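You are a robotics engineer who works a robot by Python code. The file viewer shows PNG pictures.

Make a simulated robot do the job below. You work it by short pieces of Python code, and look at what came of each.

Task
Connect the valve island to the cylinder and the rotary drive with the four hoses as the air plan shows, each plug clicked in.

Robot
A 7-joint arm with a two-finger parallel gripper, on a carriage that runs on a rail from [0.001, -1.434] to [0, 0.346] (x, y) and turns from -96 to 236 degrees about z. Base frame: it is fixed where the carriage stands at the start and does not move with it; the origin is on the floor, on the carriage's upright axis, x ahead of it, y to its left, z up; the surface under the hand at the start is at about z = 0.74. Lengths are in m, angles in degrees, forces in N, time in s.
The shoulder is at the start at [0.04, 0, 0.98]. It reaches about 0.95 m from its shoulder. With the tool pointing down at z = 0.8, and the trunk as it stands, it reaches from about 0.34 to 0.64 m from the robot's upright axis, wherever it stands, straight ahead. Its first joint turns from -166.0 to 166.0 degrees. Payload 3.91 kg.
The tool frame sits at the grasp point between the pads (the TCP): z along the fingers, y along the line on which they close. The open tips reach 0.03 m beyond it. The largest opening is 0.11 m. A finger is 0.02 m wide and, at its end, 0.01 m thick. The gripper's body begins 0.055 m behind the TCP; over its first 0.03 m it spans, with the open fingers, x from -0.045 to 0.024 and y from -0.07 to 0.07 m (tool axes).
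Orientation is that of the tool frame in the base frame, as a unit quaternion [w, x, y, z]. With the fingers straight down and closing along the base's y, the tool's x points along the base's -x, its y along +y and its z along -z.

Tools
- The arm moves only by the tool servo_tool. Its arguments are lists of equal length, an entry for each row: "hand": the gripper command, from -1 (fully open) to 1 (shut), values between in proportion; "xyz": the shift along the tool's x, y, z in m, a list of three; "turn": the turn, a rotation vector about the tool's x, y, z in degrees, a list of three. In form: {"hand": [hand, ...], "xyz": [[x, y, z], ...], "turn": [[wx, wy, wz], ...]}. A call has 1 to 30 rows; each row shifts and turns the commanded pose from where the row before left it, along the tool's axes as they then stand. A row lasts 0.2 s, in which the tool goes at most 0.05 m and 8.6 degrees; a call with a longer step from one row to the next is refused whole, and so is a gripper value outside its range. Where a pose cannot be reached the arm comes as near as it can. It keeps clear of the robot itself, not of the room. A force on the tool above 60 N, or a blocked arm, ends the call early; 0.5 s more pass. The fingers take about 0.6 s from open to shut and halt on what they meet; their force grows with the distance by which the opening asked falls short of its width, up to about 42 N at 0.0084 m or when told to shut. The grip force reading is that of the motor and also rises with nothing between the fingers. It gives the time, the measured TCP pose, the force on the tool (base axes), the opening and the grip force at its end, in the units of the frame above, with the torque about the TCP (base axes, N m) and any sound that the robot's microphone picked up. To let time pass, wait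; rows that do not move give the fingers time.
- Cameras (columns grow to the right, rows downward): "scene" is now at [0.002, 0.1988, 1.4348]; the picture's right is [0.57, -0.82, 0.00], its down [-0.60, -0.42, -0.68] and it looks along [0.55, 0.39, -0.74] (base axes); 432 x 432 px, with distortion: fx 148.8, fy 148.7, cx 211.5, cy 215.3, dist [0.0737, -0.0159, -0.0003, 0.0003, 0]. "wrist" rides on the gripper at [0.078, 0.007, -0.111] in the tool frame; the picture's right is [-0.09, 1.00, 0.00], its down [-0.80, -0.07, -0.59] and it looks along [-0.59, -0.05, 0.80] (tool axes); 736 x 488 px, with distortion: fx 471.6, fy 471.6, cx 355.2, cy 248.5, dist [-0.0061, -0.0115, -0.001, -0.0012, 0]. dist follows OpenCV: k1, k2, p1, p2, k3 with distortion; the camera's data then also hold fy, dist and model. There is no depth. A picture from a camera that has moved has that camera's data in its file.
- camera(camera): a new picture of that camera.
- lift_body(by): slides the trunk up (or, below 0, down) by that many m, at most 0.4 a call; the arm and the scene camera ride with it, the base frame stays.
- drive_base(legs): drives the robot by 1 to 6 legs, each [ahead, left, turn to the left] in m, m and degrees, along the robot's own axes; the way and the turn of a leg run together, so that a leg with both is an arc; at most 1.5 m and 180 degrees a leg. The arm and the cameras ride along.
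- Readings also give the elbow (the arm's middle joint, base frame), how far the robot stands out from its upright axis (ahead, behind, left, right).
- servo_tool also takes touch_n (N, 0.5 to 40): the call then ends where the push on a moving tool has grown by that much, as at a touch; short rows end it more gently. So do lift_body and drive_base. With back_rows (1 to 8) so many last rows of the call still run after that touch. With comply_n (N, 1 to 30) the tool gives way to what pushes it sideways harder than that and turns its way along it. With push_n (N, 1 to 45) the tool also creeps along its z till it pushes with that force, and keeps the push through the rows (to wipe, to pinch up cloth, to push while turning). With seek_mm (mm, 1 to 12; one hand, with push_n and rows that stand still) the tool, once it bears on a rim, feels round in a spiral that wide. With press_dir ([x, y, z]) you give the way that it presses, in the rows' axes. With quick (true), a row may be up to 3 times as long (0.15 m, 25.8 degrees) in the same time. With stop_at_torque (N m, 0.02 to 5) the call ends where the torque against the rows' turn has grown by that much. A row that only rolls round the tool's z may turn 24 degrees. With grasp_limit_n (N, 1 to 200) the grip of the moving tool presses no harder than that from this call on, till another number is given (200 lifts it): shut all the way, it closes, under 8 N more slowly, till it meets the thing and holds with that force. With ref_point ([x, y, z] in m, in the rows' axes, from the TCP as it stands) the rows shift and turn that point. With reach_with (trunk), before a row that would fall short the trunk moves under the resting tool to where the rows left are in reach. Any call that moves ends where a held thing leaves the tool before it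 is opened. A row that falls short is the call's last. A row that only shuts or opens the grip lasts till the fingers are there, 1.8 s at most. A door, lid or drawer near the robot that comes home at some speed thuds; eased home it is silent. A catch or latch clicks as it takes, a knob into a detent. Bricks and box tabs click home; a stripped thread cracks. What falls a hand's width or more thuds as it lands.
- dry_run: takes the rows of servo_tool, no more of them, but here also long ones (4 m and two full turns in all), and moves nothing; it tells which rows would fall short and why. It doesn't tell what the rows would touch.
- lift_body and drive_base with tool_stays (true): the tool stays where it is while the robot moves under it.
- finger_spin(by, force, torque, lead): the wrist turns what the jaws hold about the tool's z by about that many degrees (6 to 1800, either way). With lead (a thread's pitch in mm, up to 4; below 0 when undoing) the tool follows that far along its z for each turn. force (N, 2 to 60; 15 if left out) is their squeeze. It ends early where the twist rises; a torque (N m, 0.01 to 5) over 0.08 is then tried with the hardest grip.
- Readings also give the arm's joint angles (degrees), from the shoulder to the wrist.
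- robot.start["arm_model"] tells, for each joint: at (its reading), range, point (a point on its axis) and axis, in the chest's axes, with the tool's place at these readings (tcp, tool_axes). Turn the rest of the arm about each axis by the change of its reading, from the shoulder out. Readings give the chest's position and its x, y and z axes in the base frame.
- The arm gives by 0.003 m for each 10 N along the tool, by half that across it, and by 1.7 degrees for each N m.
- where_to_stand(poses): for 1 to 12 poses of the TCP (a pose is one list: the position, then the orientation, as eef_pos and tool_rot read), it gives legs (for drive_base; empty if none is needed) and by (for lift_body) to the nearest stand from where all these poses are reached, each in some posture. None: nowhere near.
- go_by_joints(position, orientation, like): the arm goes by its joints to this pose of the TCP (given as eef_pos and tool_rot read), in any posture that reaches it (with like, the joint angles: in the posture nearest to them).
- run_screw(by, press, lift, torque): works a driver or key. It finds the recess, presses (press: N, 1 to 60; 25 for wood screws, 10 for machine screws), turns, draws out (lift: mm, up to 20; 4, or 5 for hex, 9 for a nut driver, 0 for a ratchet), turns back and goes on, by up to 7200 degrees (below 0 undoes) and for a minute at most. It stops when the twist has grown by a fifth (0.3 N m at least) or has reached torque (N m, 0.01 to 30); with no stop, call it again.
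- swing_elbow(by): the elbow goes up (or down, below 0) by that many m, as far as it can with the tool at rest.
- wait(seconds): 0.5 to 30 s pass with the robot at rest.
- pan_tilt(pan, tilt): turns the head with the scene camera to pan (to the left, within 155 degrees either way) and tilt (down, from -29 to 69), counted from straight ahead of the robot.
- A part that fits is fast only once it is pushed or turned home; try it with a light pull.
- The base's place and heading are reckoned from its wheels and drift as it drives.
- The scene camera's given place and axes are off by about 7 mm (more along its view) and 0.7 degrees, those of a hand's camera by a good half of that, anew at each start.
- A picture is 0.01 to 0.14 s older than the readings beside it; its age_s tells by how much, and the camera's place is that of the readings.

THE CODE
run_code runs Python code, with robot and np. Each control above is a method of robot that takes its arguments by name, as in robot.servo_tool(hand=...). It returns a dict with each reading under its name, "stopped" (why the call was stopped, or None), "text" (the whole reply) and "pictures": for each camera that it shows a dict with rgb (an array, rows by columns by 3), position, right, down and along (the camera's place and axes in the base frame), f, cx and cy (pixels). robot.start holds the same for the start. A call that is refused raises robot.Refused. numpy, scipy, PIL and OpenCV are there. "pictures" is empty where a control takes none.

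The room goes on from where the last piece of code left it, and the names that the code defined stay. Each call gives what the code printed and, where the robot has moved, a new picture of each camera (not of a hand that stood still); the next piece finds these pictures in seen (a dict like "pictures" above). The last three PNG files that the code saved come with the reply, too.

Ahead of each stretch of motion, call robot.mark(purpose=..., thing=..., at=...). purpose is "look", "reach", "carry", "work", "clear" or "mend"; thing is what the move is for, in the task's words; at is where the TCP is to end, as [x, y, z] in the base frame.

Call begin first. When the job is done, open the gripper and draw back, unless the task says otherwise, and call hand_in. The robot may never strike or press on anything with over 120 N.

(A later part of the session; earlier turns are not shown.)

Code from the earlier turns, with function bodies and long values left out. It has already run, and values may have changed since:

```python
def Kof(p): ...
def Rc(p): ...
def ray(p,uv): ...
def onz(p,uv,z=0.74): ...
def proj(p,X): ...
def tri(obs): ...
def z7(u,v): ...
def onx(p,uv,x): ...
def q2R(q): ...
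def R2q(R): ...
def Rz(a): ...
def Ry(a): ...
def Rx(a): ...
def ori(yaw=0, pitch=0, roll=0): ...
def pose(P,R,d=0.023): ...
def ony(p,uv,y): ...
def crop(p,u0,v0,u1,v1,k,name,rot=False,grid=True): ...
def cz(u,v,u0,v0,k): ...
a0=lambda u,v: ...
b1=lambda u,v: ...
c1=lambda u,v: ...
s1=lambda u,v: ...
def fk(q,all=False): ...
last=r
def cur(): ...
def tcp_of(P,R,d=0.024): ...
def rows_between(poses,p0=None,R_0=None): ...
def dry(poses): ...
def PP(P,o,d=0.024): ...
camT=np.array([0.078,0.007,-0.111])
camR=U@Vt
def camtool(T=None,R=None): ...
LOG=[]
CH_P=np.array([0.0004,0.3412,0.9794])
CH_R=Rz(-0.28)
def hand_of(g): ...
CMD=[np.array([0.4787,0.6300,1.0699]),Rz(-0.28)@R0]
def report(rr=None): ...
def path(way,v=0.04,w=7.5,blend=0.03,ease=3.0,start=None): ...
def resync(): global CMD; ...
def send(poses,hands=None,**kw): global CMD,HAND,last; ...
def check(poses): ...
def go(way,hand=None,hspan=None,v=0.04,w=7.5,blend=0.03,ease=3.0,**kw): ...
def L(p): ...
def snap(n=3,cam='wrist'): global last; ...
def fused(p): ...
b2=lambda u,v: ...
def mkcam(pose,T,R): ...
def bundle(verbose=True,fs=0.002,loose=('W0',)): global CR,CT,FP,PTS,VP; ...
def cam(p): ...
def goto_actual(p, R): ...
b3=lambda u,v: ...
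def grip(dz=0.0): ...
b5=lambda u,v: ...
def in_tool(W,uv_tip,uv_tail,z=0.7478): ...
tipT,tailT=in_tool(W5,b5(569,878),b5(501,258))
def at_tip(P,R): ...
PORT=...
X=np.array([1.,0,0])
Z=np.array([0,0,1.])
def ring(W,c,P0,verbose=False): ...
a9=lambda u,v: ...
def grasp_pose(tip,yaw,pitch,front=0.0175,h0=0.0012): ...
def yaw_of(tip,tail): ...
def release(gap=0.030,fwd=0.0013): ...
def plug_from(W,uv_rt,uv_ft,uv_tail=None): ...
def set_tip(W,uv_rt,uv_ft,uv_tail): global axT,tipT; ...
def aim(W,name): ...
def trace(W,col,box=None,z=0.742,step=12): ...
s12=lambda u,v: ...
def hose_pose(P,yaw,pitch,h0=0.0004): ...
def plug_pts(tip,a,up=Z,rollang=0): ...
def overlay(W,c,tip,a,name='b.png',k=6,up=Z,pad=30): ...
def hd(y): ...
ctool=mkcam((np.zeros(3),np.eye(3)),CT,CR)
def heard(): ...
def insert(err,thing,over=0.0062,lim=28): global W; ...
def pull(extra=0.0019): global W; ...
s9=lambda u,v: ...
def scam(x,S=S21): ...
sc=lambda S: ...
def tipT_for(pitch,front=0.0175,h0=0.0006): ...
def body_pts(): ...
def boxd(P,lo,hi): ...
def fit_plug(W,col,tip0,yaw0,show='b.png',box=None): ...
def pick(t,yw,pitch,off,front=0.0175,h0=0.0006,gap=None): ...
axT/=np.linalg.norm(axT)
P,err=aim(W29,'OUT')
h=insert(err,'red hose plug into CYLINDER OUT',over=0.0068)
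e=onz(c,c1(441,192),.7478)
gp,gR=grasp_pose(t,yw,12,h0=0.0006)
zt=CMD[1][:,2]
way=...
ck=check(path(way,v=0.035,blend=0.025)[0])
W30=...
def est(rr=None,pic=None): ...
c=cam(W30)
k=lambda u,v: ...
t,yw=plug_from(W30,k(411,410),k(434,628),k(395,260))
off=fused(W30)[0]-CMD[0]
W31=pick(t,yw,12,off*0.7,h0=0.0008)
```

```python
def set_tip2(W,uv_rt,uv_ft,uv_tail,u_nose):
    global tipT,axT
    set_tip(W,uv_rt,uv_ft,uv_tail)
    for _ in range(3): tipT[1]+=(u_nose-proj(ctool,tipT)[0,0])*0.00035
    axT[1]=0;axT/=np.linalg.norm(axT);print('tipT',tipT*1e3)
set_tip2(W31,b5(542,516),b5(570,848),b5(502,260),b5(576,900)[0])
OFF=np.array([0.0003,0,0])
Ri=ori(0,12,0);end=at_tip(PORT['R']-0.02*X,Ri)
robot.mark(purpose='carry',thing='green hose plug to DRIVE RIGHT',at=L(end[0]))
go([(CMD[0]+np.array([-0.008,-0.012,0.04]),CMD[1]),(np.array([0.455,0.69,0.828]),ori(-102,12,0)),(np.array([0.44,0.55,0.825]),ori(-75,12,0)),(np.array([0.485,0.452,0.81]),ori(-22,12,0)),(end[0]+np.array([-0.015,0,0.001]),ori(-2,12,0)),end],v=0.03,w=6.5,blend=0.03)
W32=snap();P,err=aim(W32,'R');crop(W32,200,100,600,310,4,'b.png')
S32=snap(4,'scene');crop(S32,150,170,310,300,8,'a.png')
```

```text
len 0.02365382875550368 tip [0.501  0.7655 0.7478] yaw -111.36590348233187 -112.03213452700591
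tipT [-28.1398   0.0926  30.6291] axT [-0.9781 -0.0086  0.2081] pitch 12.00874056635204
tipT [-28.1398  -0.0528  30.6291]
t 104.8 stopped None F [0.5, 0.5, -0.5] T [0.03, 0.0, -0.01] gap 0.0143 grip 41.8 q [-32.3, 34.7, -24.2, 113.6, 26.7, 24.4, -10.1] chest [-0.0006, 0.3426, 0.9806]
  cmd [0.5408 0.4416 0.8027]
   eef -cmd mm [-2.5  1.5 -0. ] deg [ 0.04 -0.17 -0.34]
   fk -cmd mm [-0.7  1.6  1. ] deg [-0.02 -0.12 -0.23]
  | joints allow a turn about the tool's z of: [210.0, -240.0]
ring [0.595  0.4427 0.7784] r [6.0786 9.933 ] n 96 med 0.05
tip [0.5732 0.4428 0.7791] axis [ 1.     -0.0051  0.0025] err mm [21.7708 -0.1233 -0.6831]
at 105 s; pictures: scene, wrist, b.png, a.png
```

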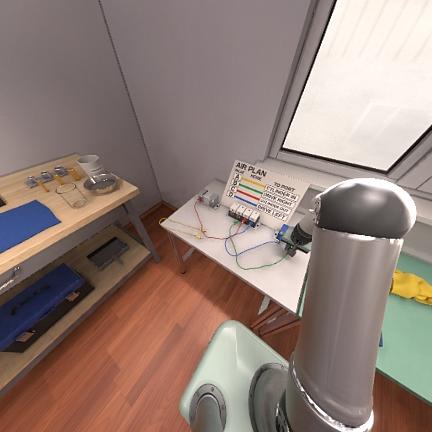

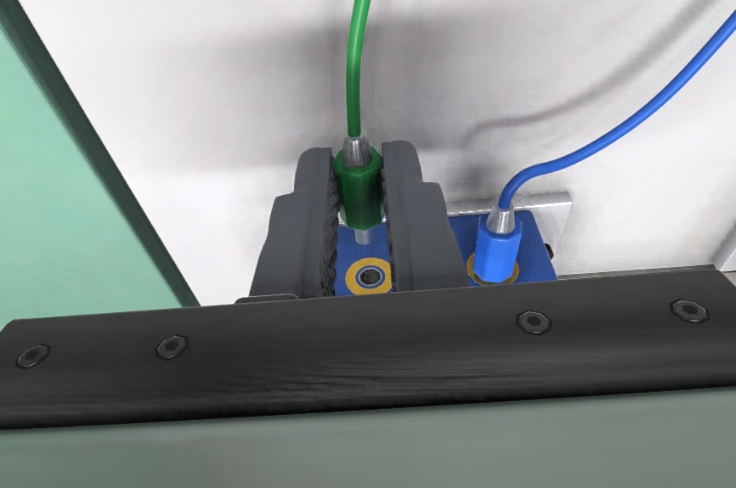

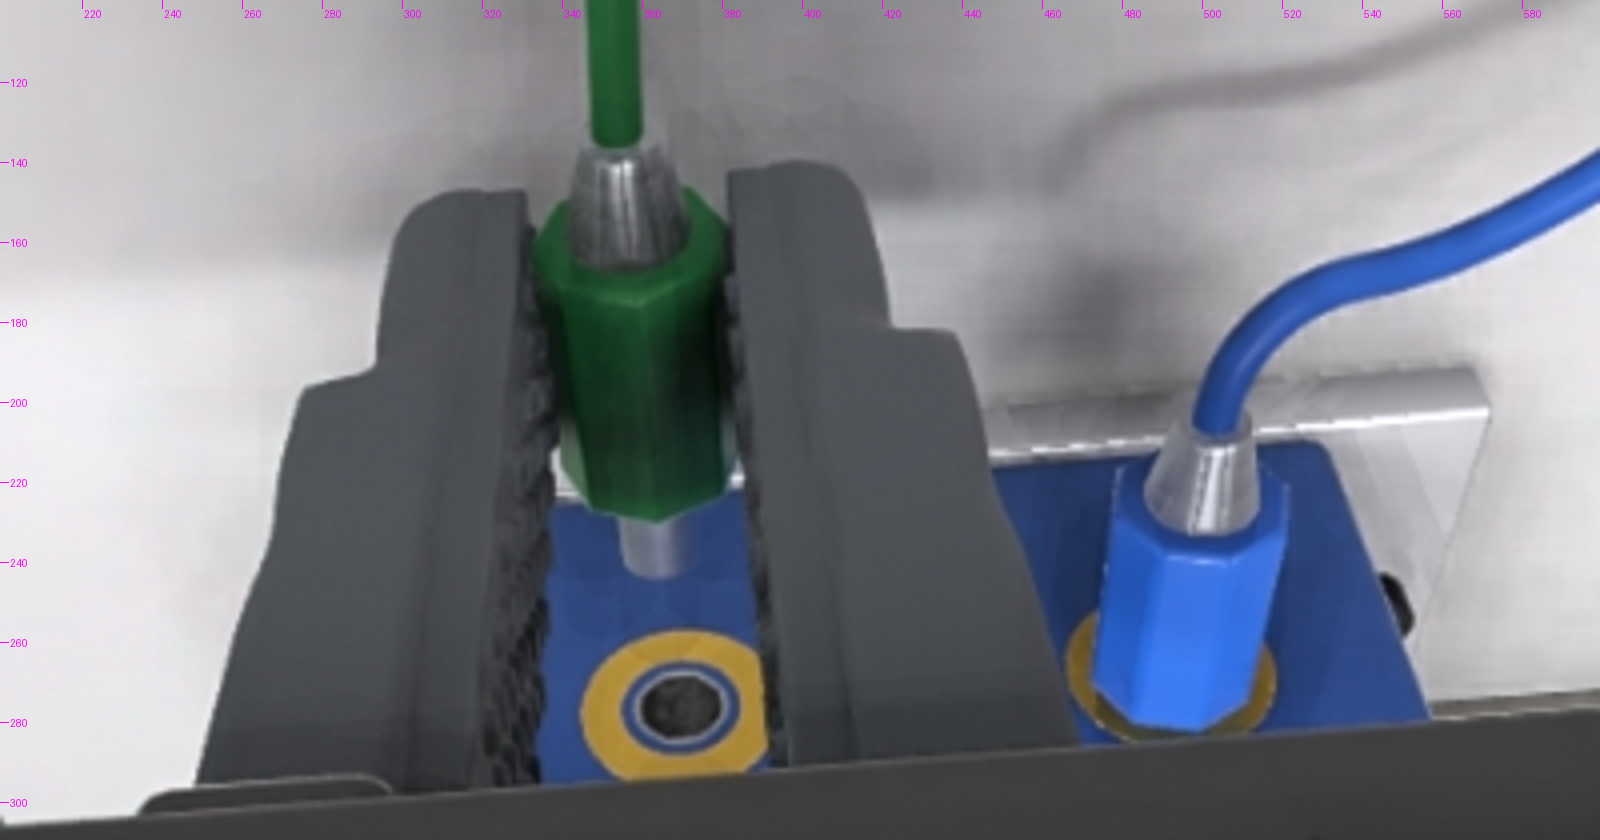

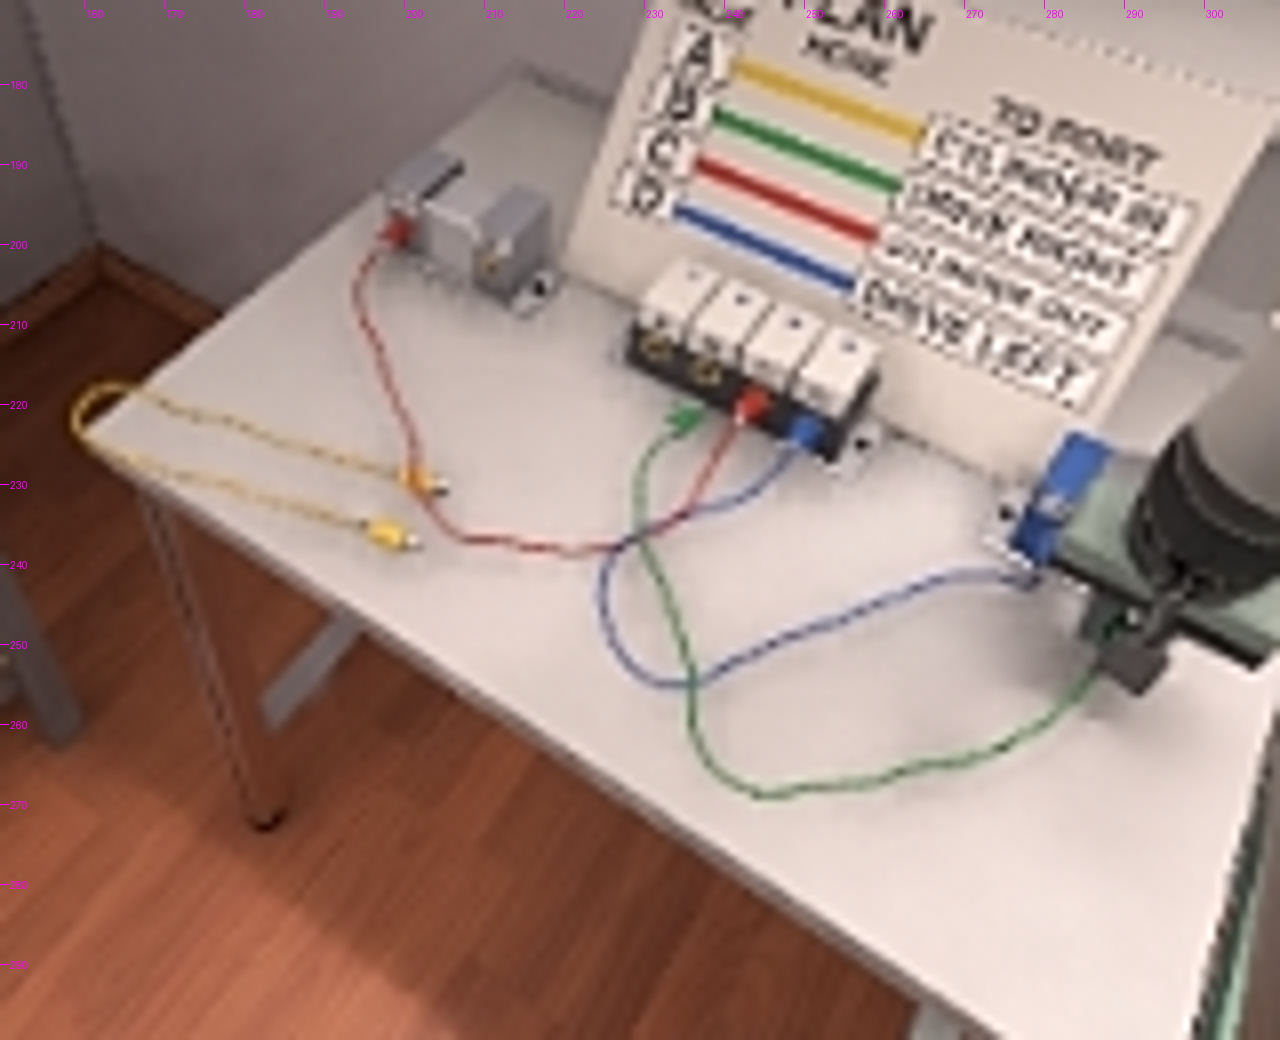

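```python
tipT[1]+=(363.9-proj(ctool,tipT)[0,0])*0.00035
P,err=aim(W32,'R');err[2]=-0.0004
h=insert(err,'green hose plug into DRIVE RIGHT')
if h: pull(0.0034)
S33=snap(4,'scene');crop(S33,185,200,265,260,16,'a.png')
```

```text
ring [0.595  0.4427 0.7784] r [6.0786 9.933 ] n 96 med 0.05
tip [0.5732 0.4422 0.7791] axis [ 1.     -0.0051  0.0025] err mm [21.7738  0.4659 -0.6833]
t 108.4 stopped None F [-20.5, -1.9, 5.3] T [-0.02, 0.24, -0.01] gap 0.0143 grip 42.4 q [-30.5, 38.6, -24.4, 105.8, 25.8, 29.7, -9.1] chest [-0.0015, 0.3429, 0.9802]
  cmd [0.5826 0.442  0.8023]
   eef -cmd mm [-9.2 -0.1  1.9] deg [-0.09  0.86 -0.24]
   fk -cmd mm [-7.4  0.3  1.2] deg [-0.13  1.04 -0.37]
  | joints allow a turn about the tool's z of: [210.0, -230.0]
  | heard: snap
tip [0.6074 0.4416 0.7797]
t 109.7 stopped None F [8.8, 0.2, 1.5] T [0.0, -0.26, -0.01] gap 0.0143 grip 42.1 q [-30.5, 37.7, -23.9, 107.5, 26.2, 26.9, -9.6] chest [0.0001, 0.3434, 0.9799]
  cmd [0.5705 0.442  0.8023]
   eef -cmd mm [2.4 0.8 1.5] deg [-0.07 -0.74 -0.47]
   fk -cmd mm [2.8 0.5 1.7] deg [-0.02 -0.76 -0.32]
  | mean force: [8.13, 0.92, 1.16]
  | joints allow a turn about the tool's z of: [210.0, -230.0]
tip after pull [0.6071 0.4418 0.7801]
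at 110 s; pictures: scene, wrist, b.png, c.png, a.png
```

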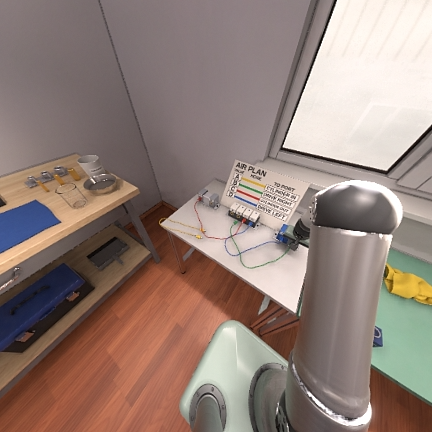

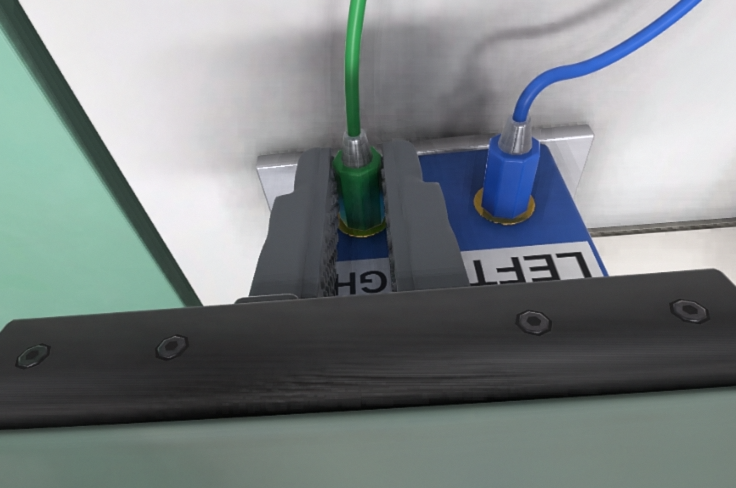

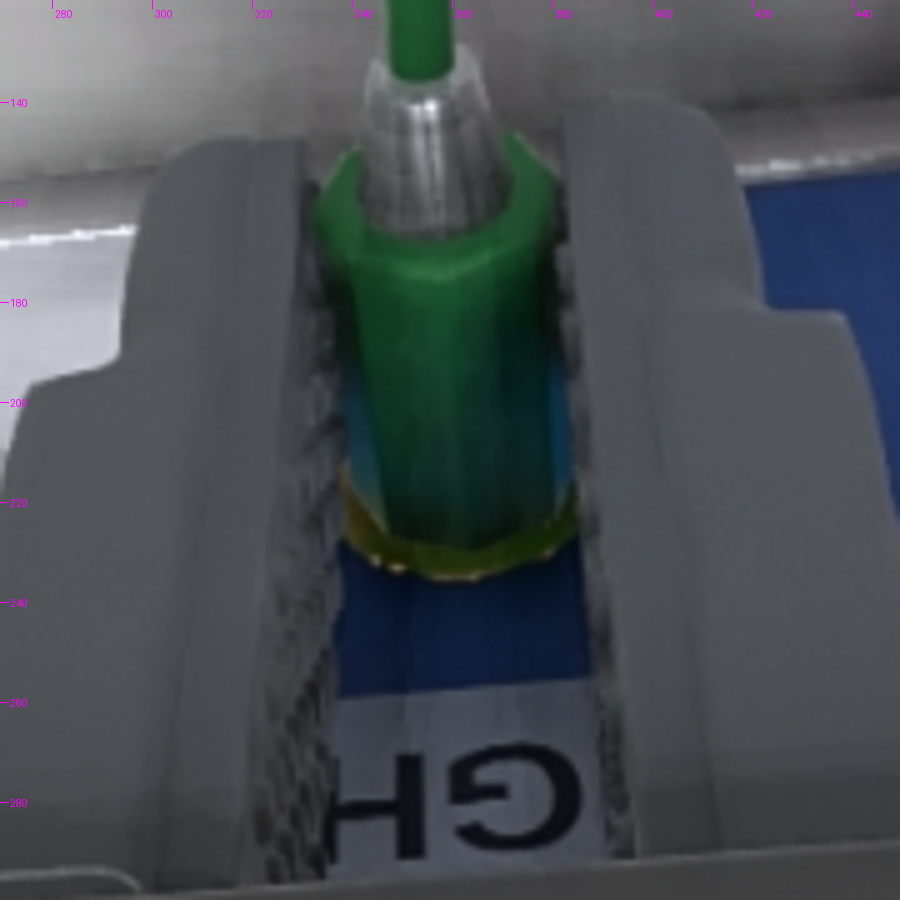

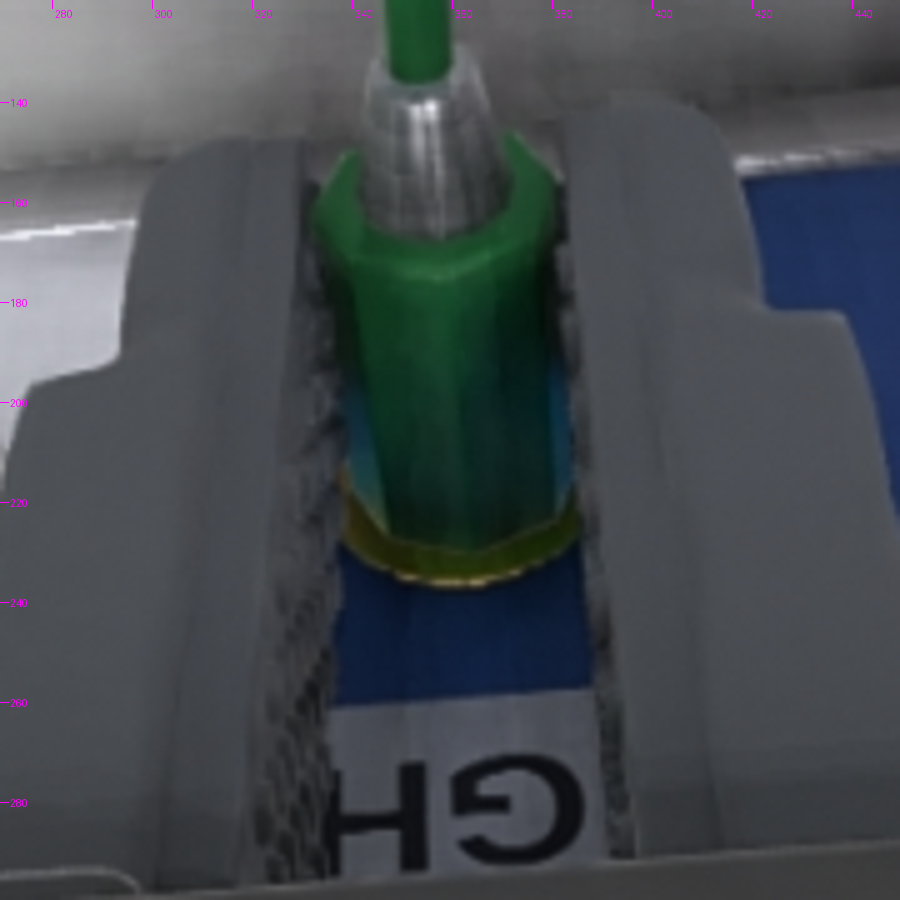

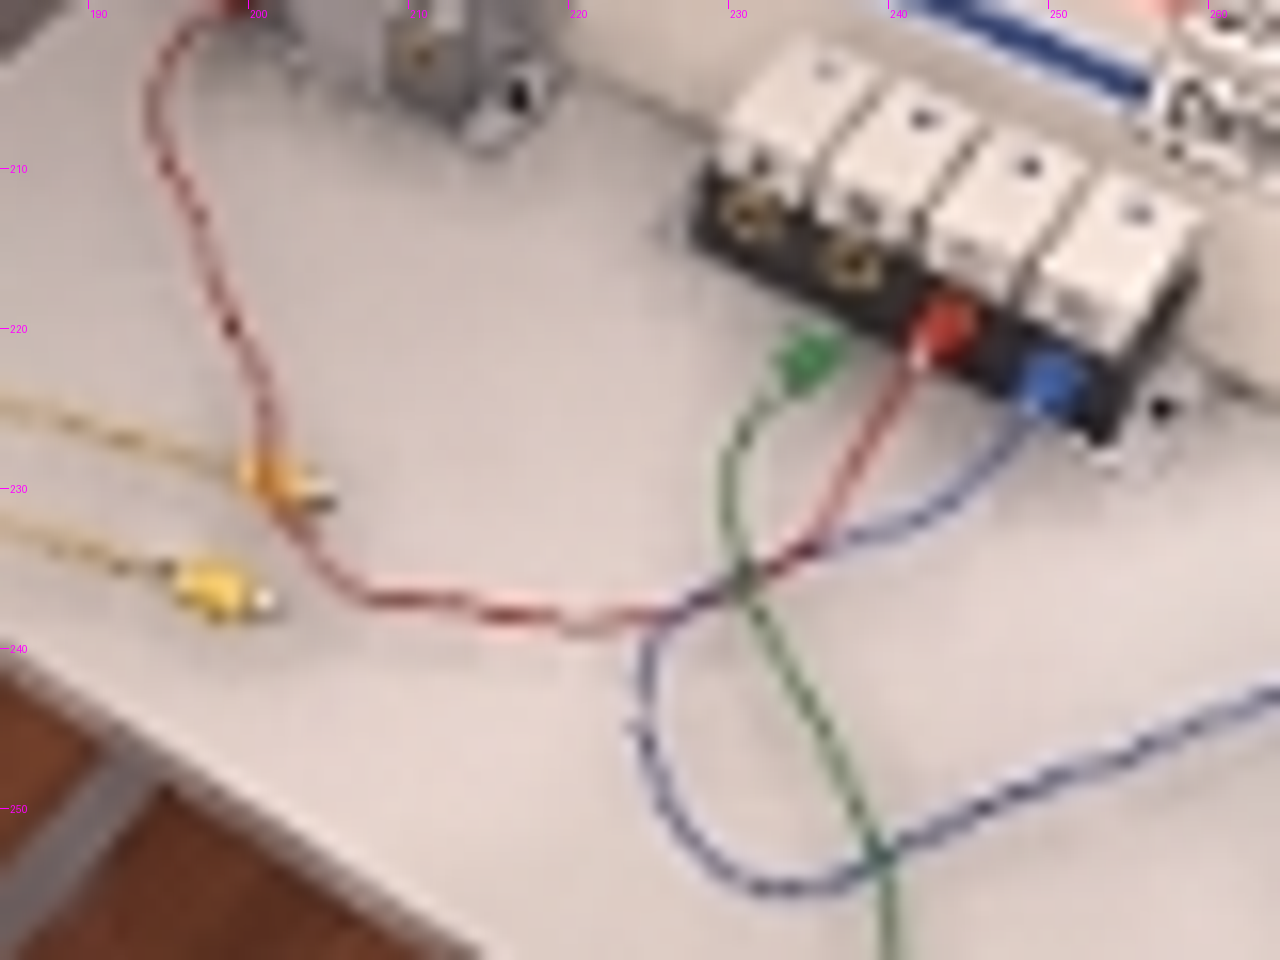

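```python
for uv in [(383,142),(405,141),(416,152),(422,181),(438,183),(447,222),(456,240),(470,286),(396,290)]:
    o,d=ray(ctool,uv);print(uv,np.round((o+d*(0.01-o[0])/d[0])*1e3,1))
c=sc(S33);s16=lambda u,v: cz(u,v,185,200,16)
for n,uv,z in [('g1',(810,362),.7478),('tail',(772,400),.748),('hose',(735,450),.75),('nose',(858,335),.7478),('red',(880,440),.773),('red',(820,540),.765),('y1',(275,487),.7478),('y2',(213,590),.7478)]: print(n,onz(c,s16(*uv),z))
```

```text
(383, 142) [10.   8.6 29.8]
(405, 141) [10.  15.4 29.1]
(416, 152) [10.  18.  20.6]
(422, 181) [10.  17.7  2.6]
(438, 183) [10.  21.7  0.7]
(447, 222) [ 10.   21.1 -17.9]
(456, 240) [ 10.   22.  -25.2]
(470, 286) [ 10.   22.  -40.6]
(396, 290) [ 10.    7.8 -40.2]
g1 [0.5687 0.7446 0.7478]
tail [0.5441 0.747  0.748 ]
hose [0.5143 0.7458 0.75  ]
nose [0.5911 0.7363 0.7478]
red [0.5309 0.6997 0.773 ]
red [0.4862 0.698  0.765 ]
y1 [0.4052 0.8722 0.7478]
y2 [0.3577 0.8626 0.7478]
at 110 s; pictures: none, as the robot has not moved
```

```python
yw=-14;t=np.array([0.5687,0.7446,.7478])+hd(yw)*0.0253
gp,gR=grasp_pose(t,yw,15,h0=0.0006)
way=[(CMD[0]+np.array([-0.018,0,0.04]),CMD[1]),(np.array([0.545,0.60,0.852]),ori(-7,14,0)),(gp+np.array([-0.008,0.002,0.075]),gR),(gp+np.array([-0.004,0.002,0.035]),gR)]
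robot.mark(purpose='clear',thing='green hose plug in DRIVE RIGHT',at=L(way[0][0]))
release(0.027,fwd=0.0025)
robot.mark(purpose='reach',thing='second green hose plug',at=L(gp))
go(way,v=0.035,blend=0.02)
W34=snap();crop(W34,230,20,490,300,4,'a.png');overlay(W34,cam(W34),t,hd(yw),k=6)
```

```text
released gap 0.0273 [-0.5, 0.6, 0.1] []
t 113.7 stopped None F [0.2, -0.1, -0.4] T [-0.04, -0.02, -0.02] gap 0.0273 grip 0.0 q [-63.6, 56.1, -36.5, 76.8, 23.6, 46.9, 42.0] chest [-0.0001, 0.3426, 0.9806]
  cmd [0.5554 0.7489 0.8072]
   eef -cmd mm [0.  0.5 1.4] deg [-0.18  0.2  -0.28]
   fk -cmd mm [-0.3  0.9  0.3] deg [-0.13  0.15 -0.28]
  | joints allow a turn about the tool's z of: [150.0, -260.0]
at 114 s; pictures: scene, wrist, a.png, b.png
```

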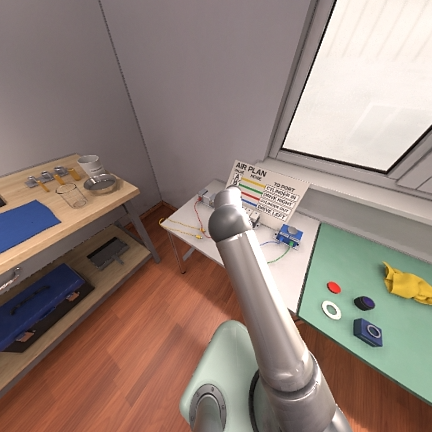

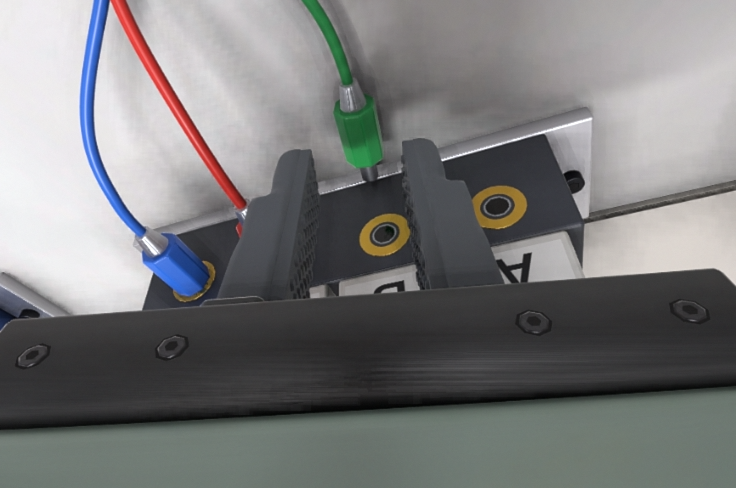

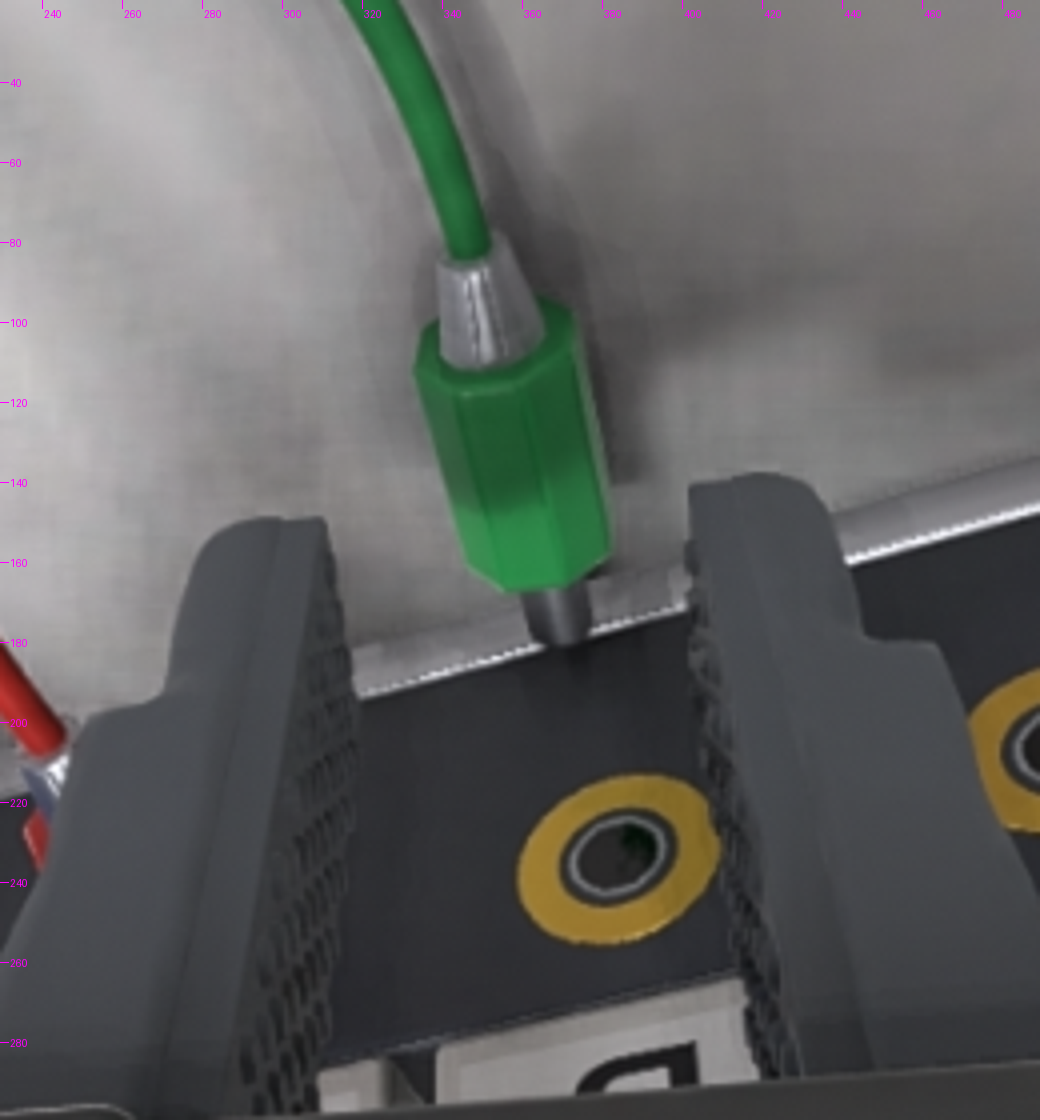

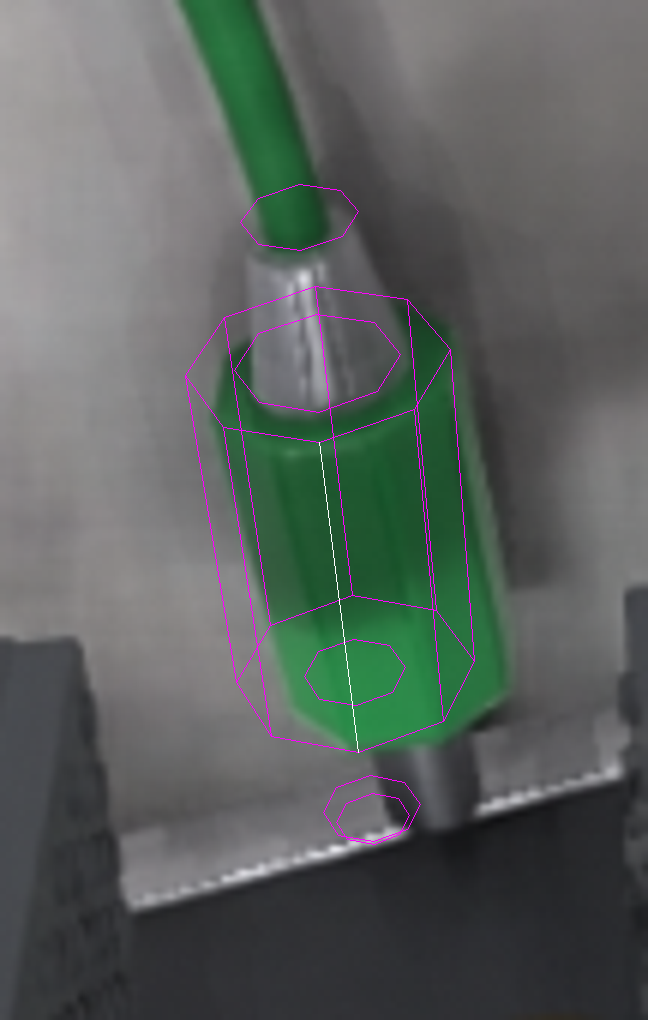

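```python
k=lambda u,v: cz(u,v,230,20,4);c=cam(W34)
rt=onz(c,k(483,392),.755);ft=onz(c,k(534,589),.755);e=onz(c,k(468,248),.7478);tp=onz(c,k(561,622),.7478)
print(rt,ft,np.linalg.norm(ft-rt),yaw_of(ft,rt),e,tp,np.linalg.norm(tp-e),yaw_of(tp,e))
yw=(yaw_of(ft,rt)+yaw_of(tp,e))/2;t=(rt+ft)/2+hd(yw)*0.0253;t[2]=.7478;print(t,yw)
overlay(W34,c,t,hd(yw),name='a.png',k=6)
off=fused(W34)[0]-CMD[0];print(off)
W35=pick(t,yw,15,off*0.7,h0=0.0006,gap=0.024)
```

```text
[0.5581 0.747  0.755 ] [0.5813 0.7438 0.755 ] 0.023439140831135293 -7.738409143187216 [0.5486 0.7492 0.7478] [0.5927 0.7432 0.7478] 0.04450063788183609 -7.739781257516168
[0.5948 0.742  0.7478] -7.7390952003516915
[-0.      0.0009  0.0008]
t 116.1 stopped None F [0.2, -0.3, -0.3] T [-0.01, 0.0, 0.04] gap 0.0142 grip 42.3 q [-61.5, 58.4, -33.7, 77.4, 24.7, 42.0, 34.8] chest [-0.0001, 0.3426, 0.9805]
  cmd [0.5602 0.7461 0.7716]
   eef -cmd mm [0.9 1.3 0.1] deg [-0.19  0.15 -0.39]
   fk -cmd mm [0.5 1.9 0.5] deg [-0.24  0.04 -0.27]
  | mean force: [0.02, 0.23, -0.06]
  | joints allow a turn about the tool's z of: [160.0, -250.0]
low corner 0.740557292025726 tipT pred [-26.9635  -0.9142  32.4086]
at 116 s; pictures: scene, wrist, a.png, b.png
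```

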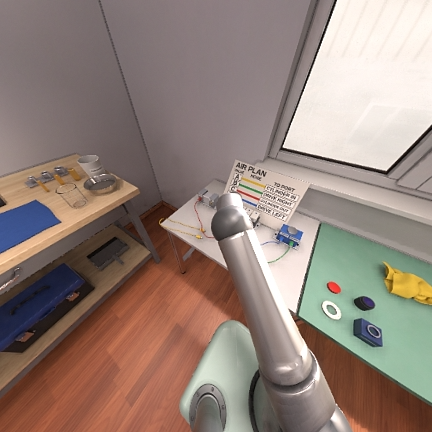

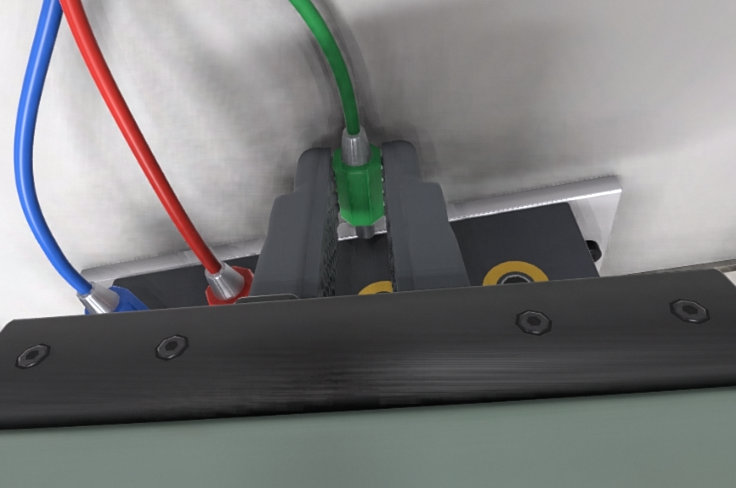

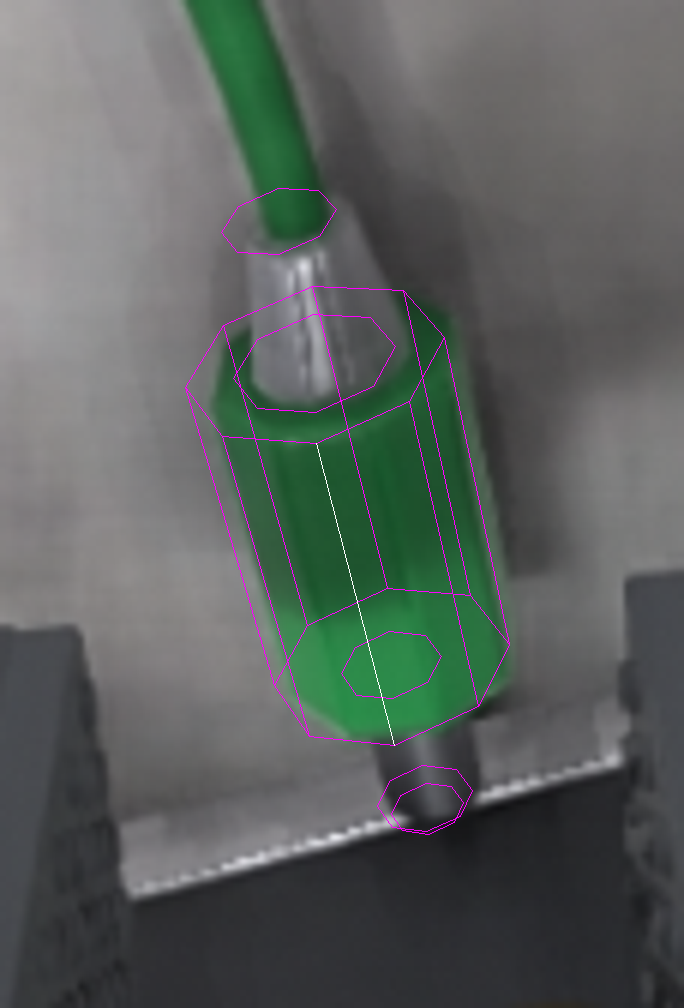

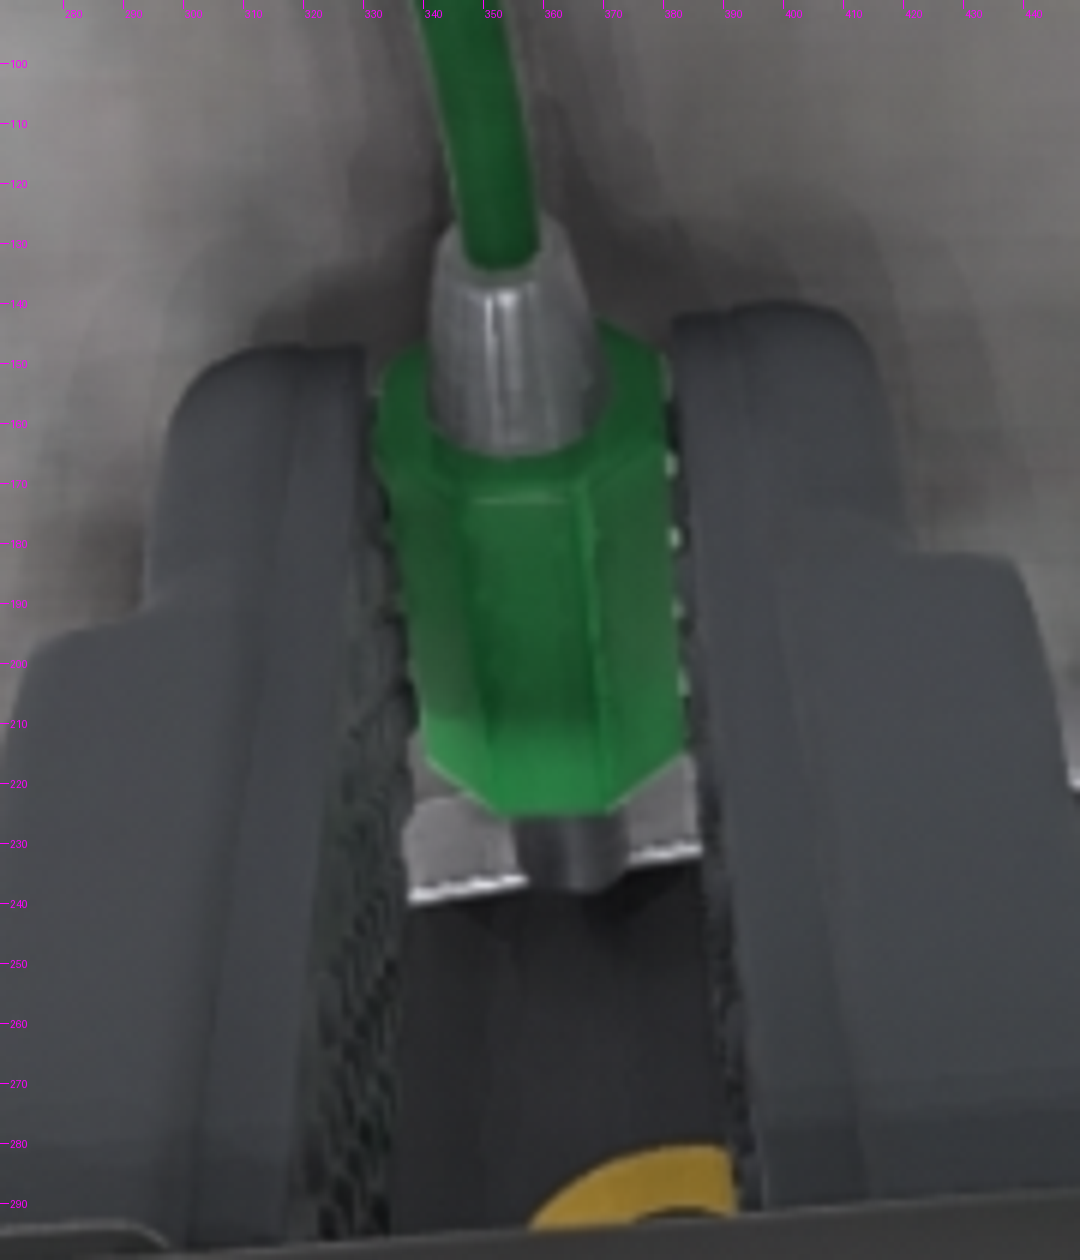

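```python
def set_tip3(W,uv_rt,uv_ft,ztop,u_nose):
    global tipT,axT
    c=cam(W);p,R=fused(W);rt=onz(c,uv_rt,ztop);ft=onz(c,uv_ft,ztop);print('len',np.linalg.norm(ft-rt))
    a=R[:,0]*-1;a[2]=0;a/=np.linalg.norm(a)
    t=(rt+ft)/2+a*0.0253;t[2]=.7478;tipT=R.T@(t-p);axT=R.T@a
    for _ in range(4): tipT[1]+=(u_nose-proj(ctool,tipT)[0,0])*0.00035
    print('tipT',tipT*1e3,axT)
set_tip3(W35,b5(524,500),b5(553,815),.755,b5(572,860)[0])
Ri=ori(0,15,0);end=at_tip(PORT['B']-0.017*X,Ri)
robot.mark(purpose='carry',thing='green hose plug to valve B',at=L(end[0]))
go([(CMD[0]+np.array([-0.013,0.001,0.008]),ori(-6,15,0)),end],v=0.015,w=4,blend=0.008,ease=2.5)
W36=snap();P,err=aim(W36,'B');crop(W36,200,100,600,310,4,'b.png')
```

```text
len 0.023454862760190473
tipT [-26.665   -0.1451  32.3249] [-0.9659  0.0012  0.2588]
t 117.6 stopped None F [0.1, -0.5, -0.7] T [0.01, -0.02, -0.01] gap 0.0142 grip 41.9 q [-62.2, 52.4, -31.8, 82.6, 22.4, 40.2, 27.7] chest [-0.0001, 0.3426, 0.9805]
  cmd [0.5436 0.7464 0.8032]
   eef -cmd mm [-1.3  1.2  0.1] deg [-0.1  -0.17 -0.13]
   fk -cmd mm [-0.8  1.7 -0.3] deg [-0.09 -0.08 -0.1 ]
  | joints allow a turn about the tool's z of: [170.0, -250.0]
ring [0.595  0.7471 0.7785] r [ 5.9237 10.0639] n 96 med 0.03
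tip [0.5768 0.7476 0.7791] axis [ 1.     -0.0008  0.0028] err mm [18.1601 -0.5191 -0.5544]
at 118 s; pictures: scene, wrist, b.png
```

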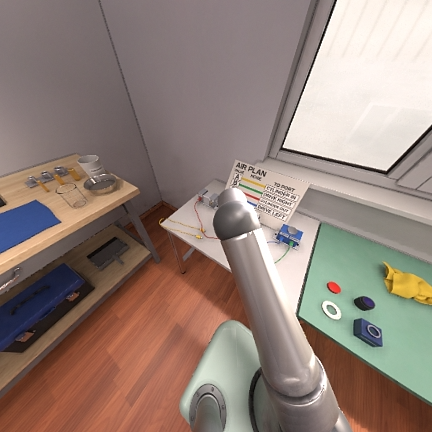

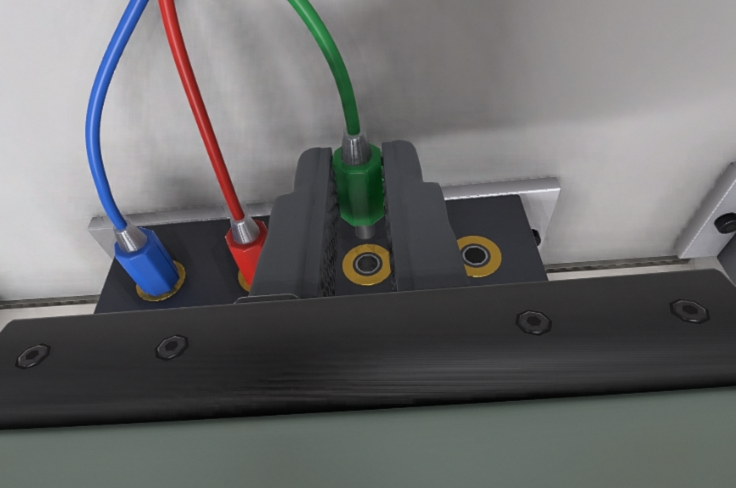

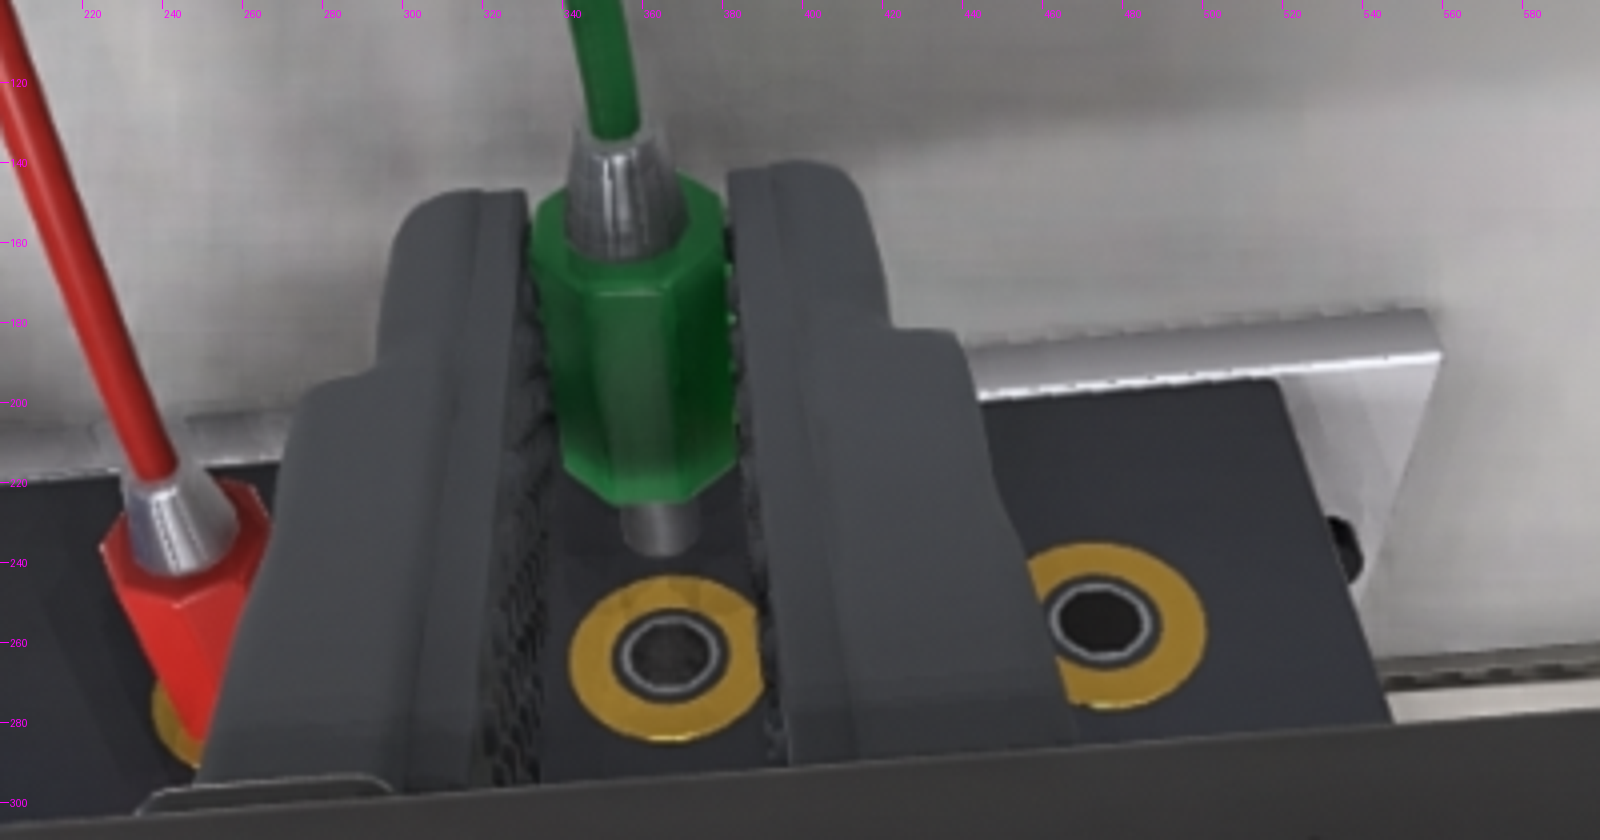

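```python
err[2]=-0.0002;err[1]=-0.0004;err[0]-=0.0005
h=insert(err,'green hose plug into valve B')
if h: pull(0.0028)
S37=snap(5,'scene');crop(S37,150,190,240,260,14,'a.png')
```

```text
t 121.1 stopped None F [-19.5, -3.1, 3.8] T [-0.05, 0.3, -0.05] gap 0.0142 grip 41.6 q [-58.0, 55.5, -30.8, 75.2, 22.3, 44.4, 26.7] chest [-0.0014, 0.3418, 0.9804]
  cmd [0.5812 0.746  0.803 ]
   eef -cmd mm [-7.5  0.3  1.2] deg [-0.21  0.64 -0.14]
   fk -cmd mm [-6.4  1.9  0.4] deg [-0.22  0.75 -0.08]
  | joints allow a turn about the tool's z of: [170.0, -240.0]
  | heard: snap
tip [0.608  0.7469 0.7792]
t 122.4 stopped None F [5.0, 1.3, -0.9] T [0.05, -0.03, 0.06] gap 0.0142 grip 42.1 q [-58.6, 54.9, -31.0, 76.7, 22.2, 42.5, 26.8] chest [0.0003, 0.3438, 0.9807]
  cmd [0.5713 0.746  0.803 ]
   eef -cmd mm [1.9 0.1 0.8] deg [ 0.11 -0.29  0.01]
   fk -cmd mm [2.2 1.3 1.1] deg [ 0.12 -0.38 -0.04]
  | mean force: [5.18, 1.68, -1.08]
  | joints allow a turn about the tool's z of: [170.0, -240.0]
tip after pull [0.6071 0.7468 0.7799]
at 122 s; pictures: scene, wrist, b.png, c.png, a.png
```

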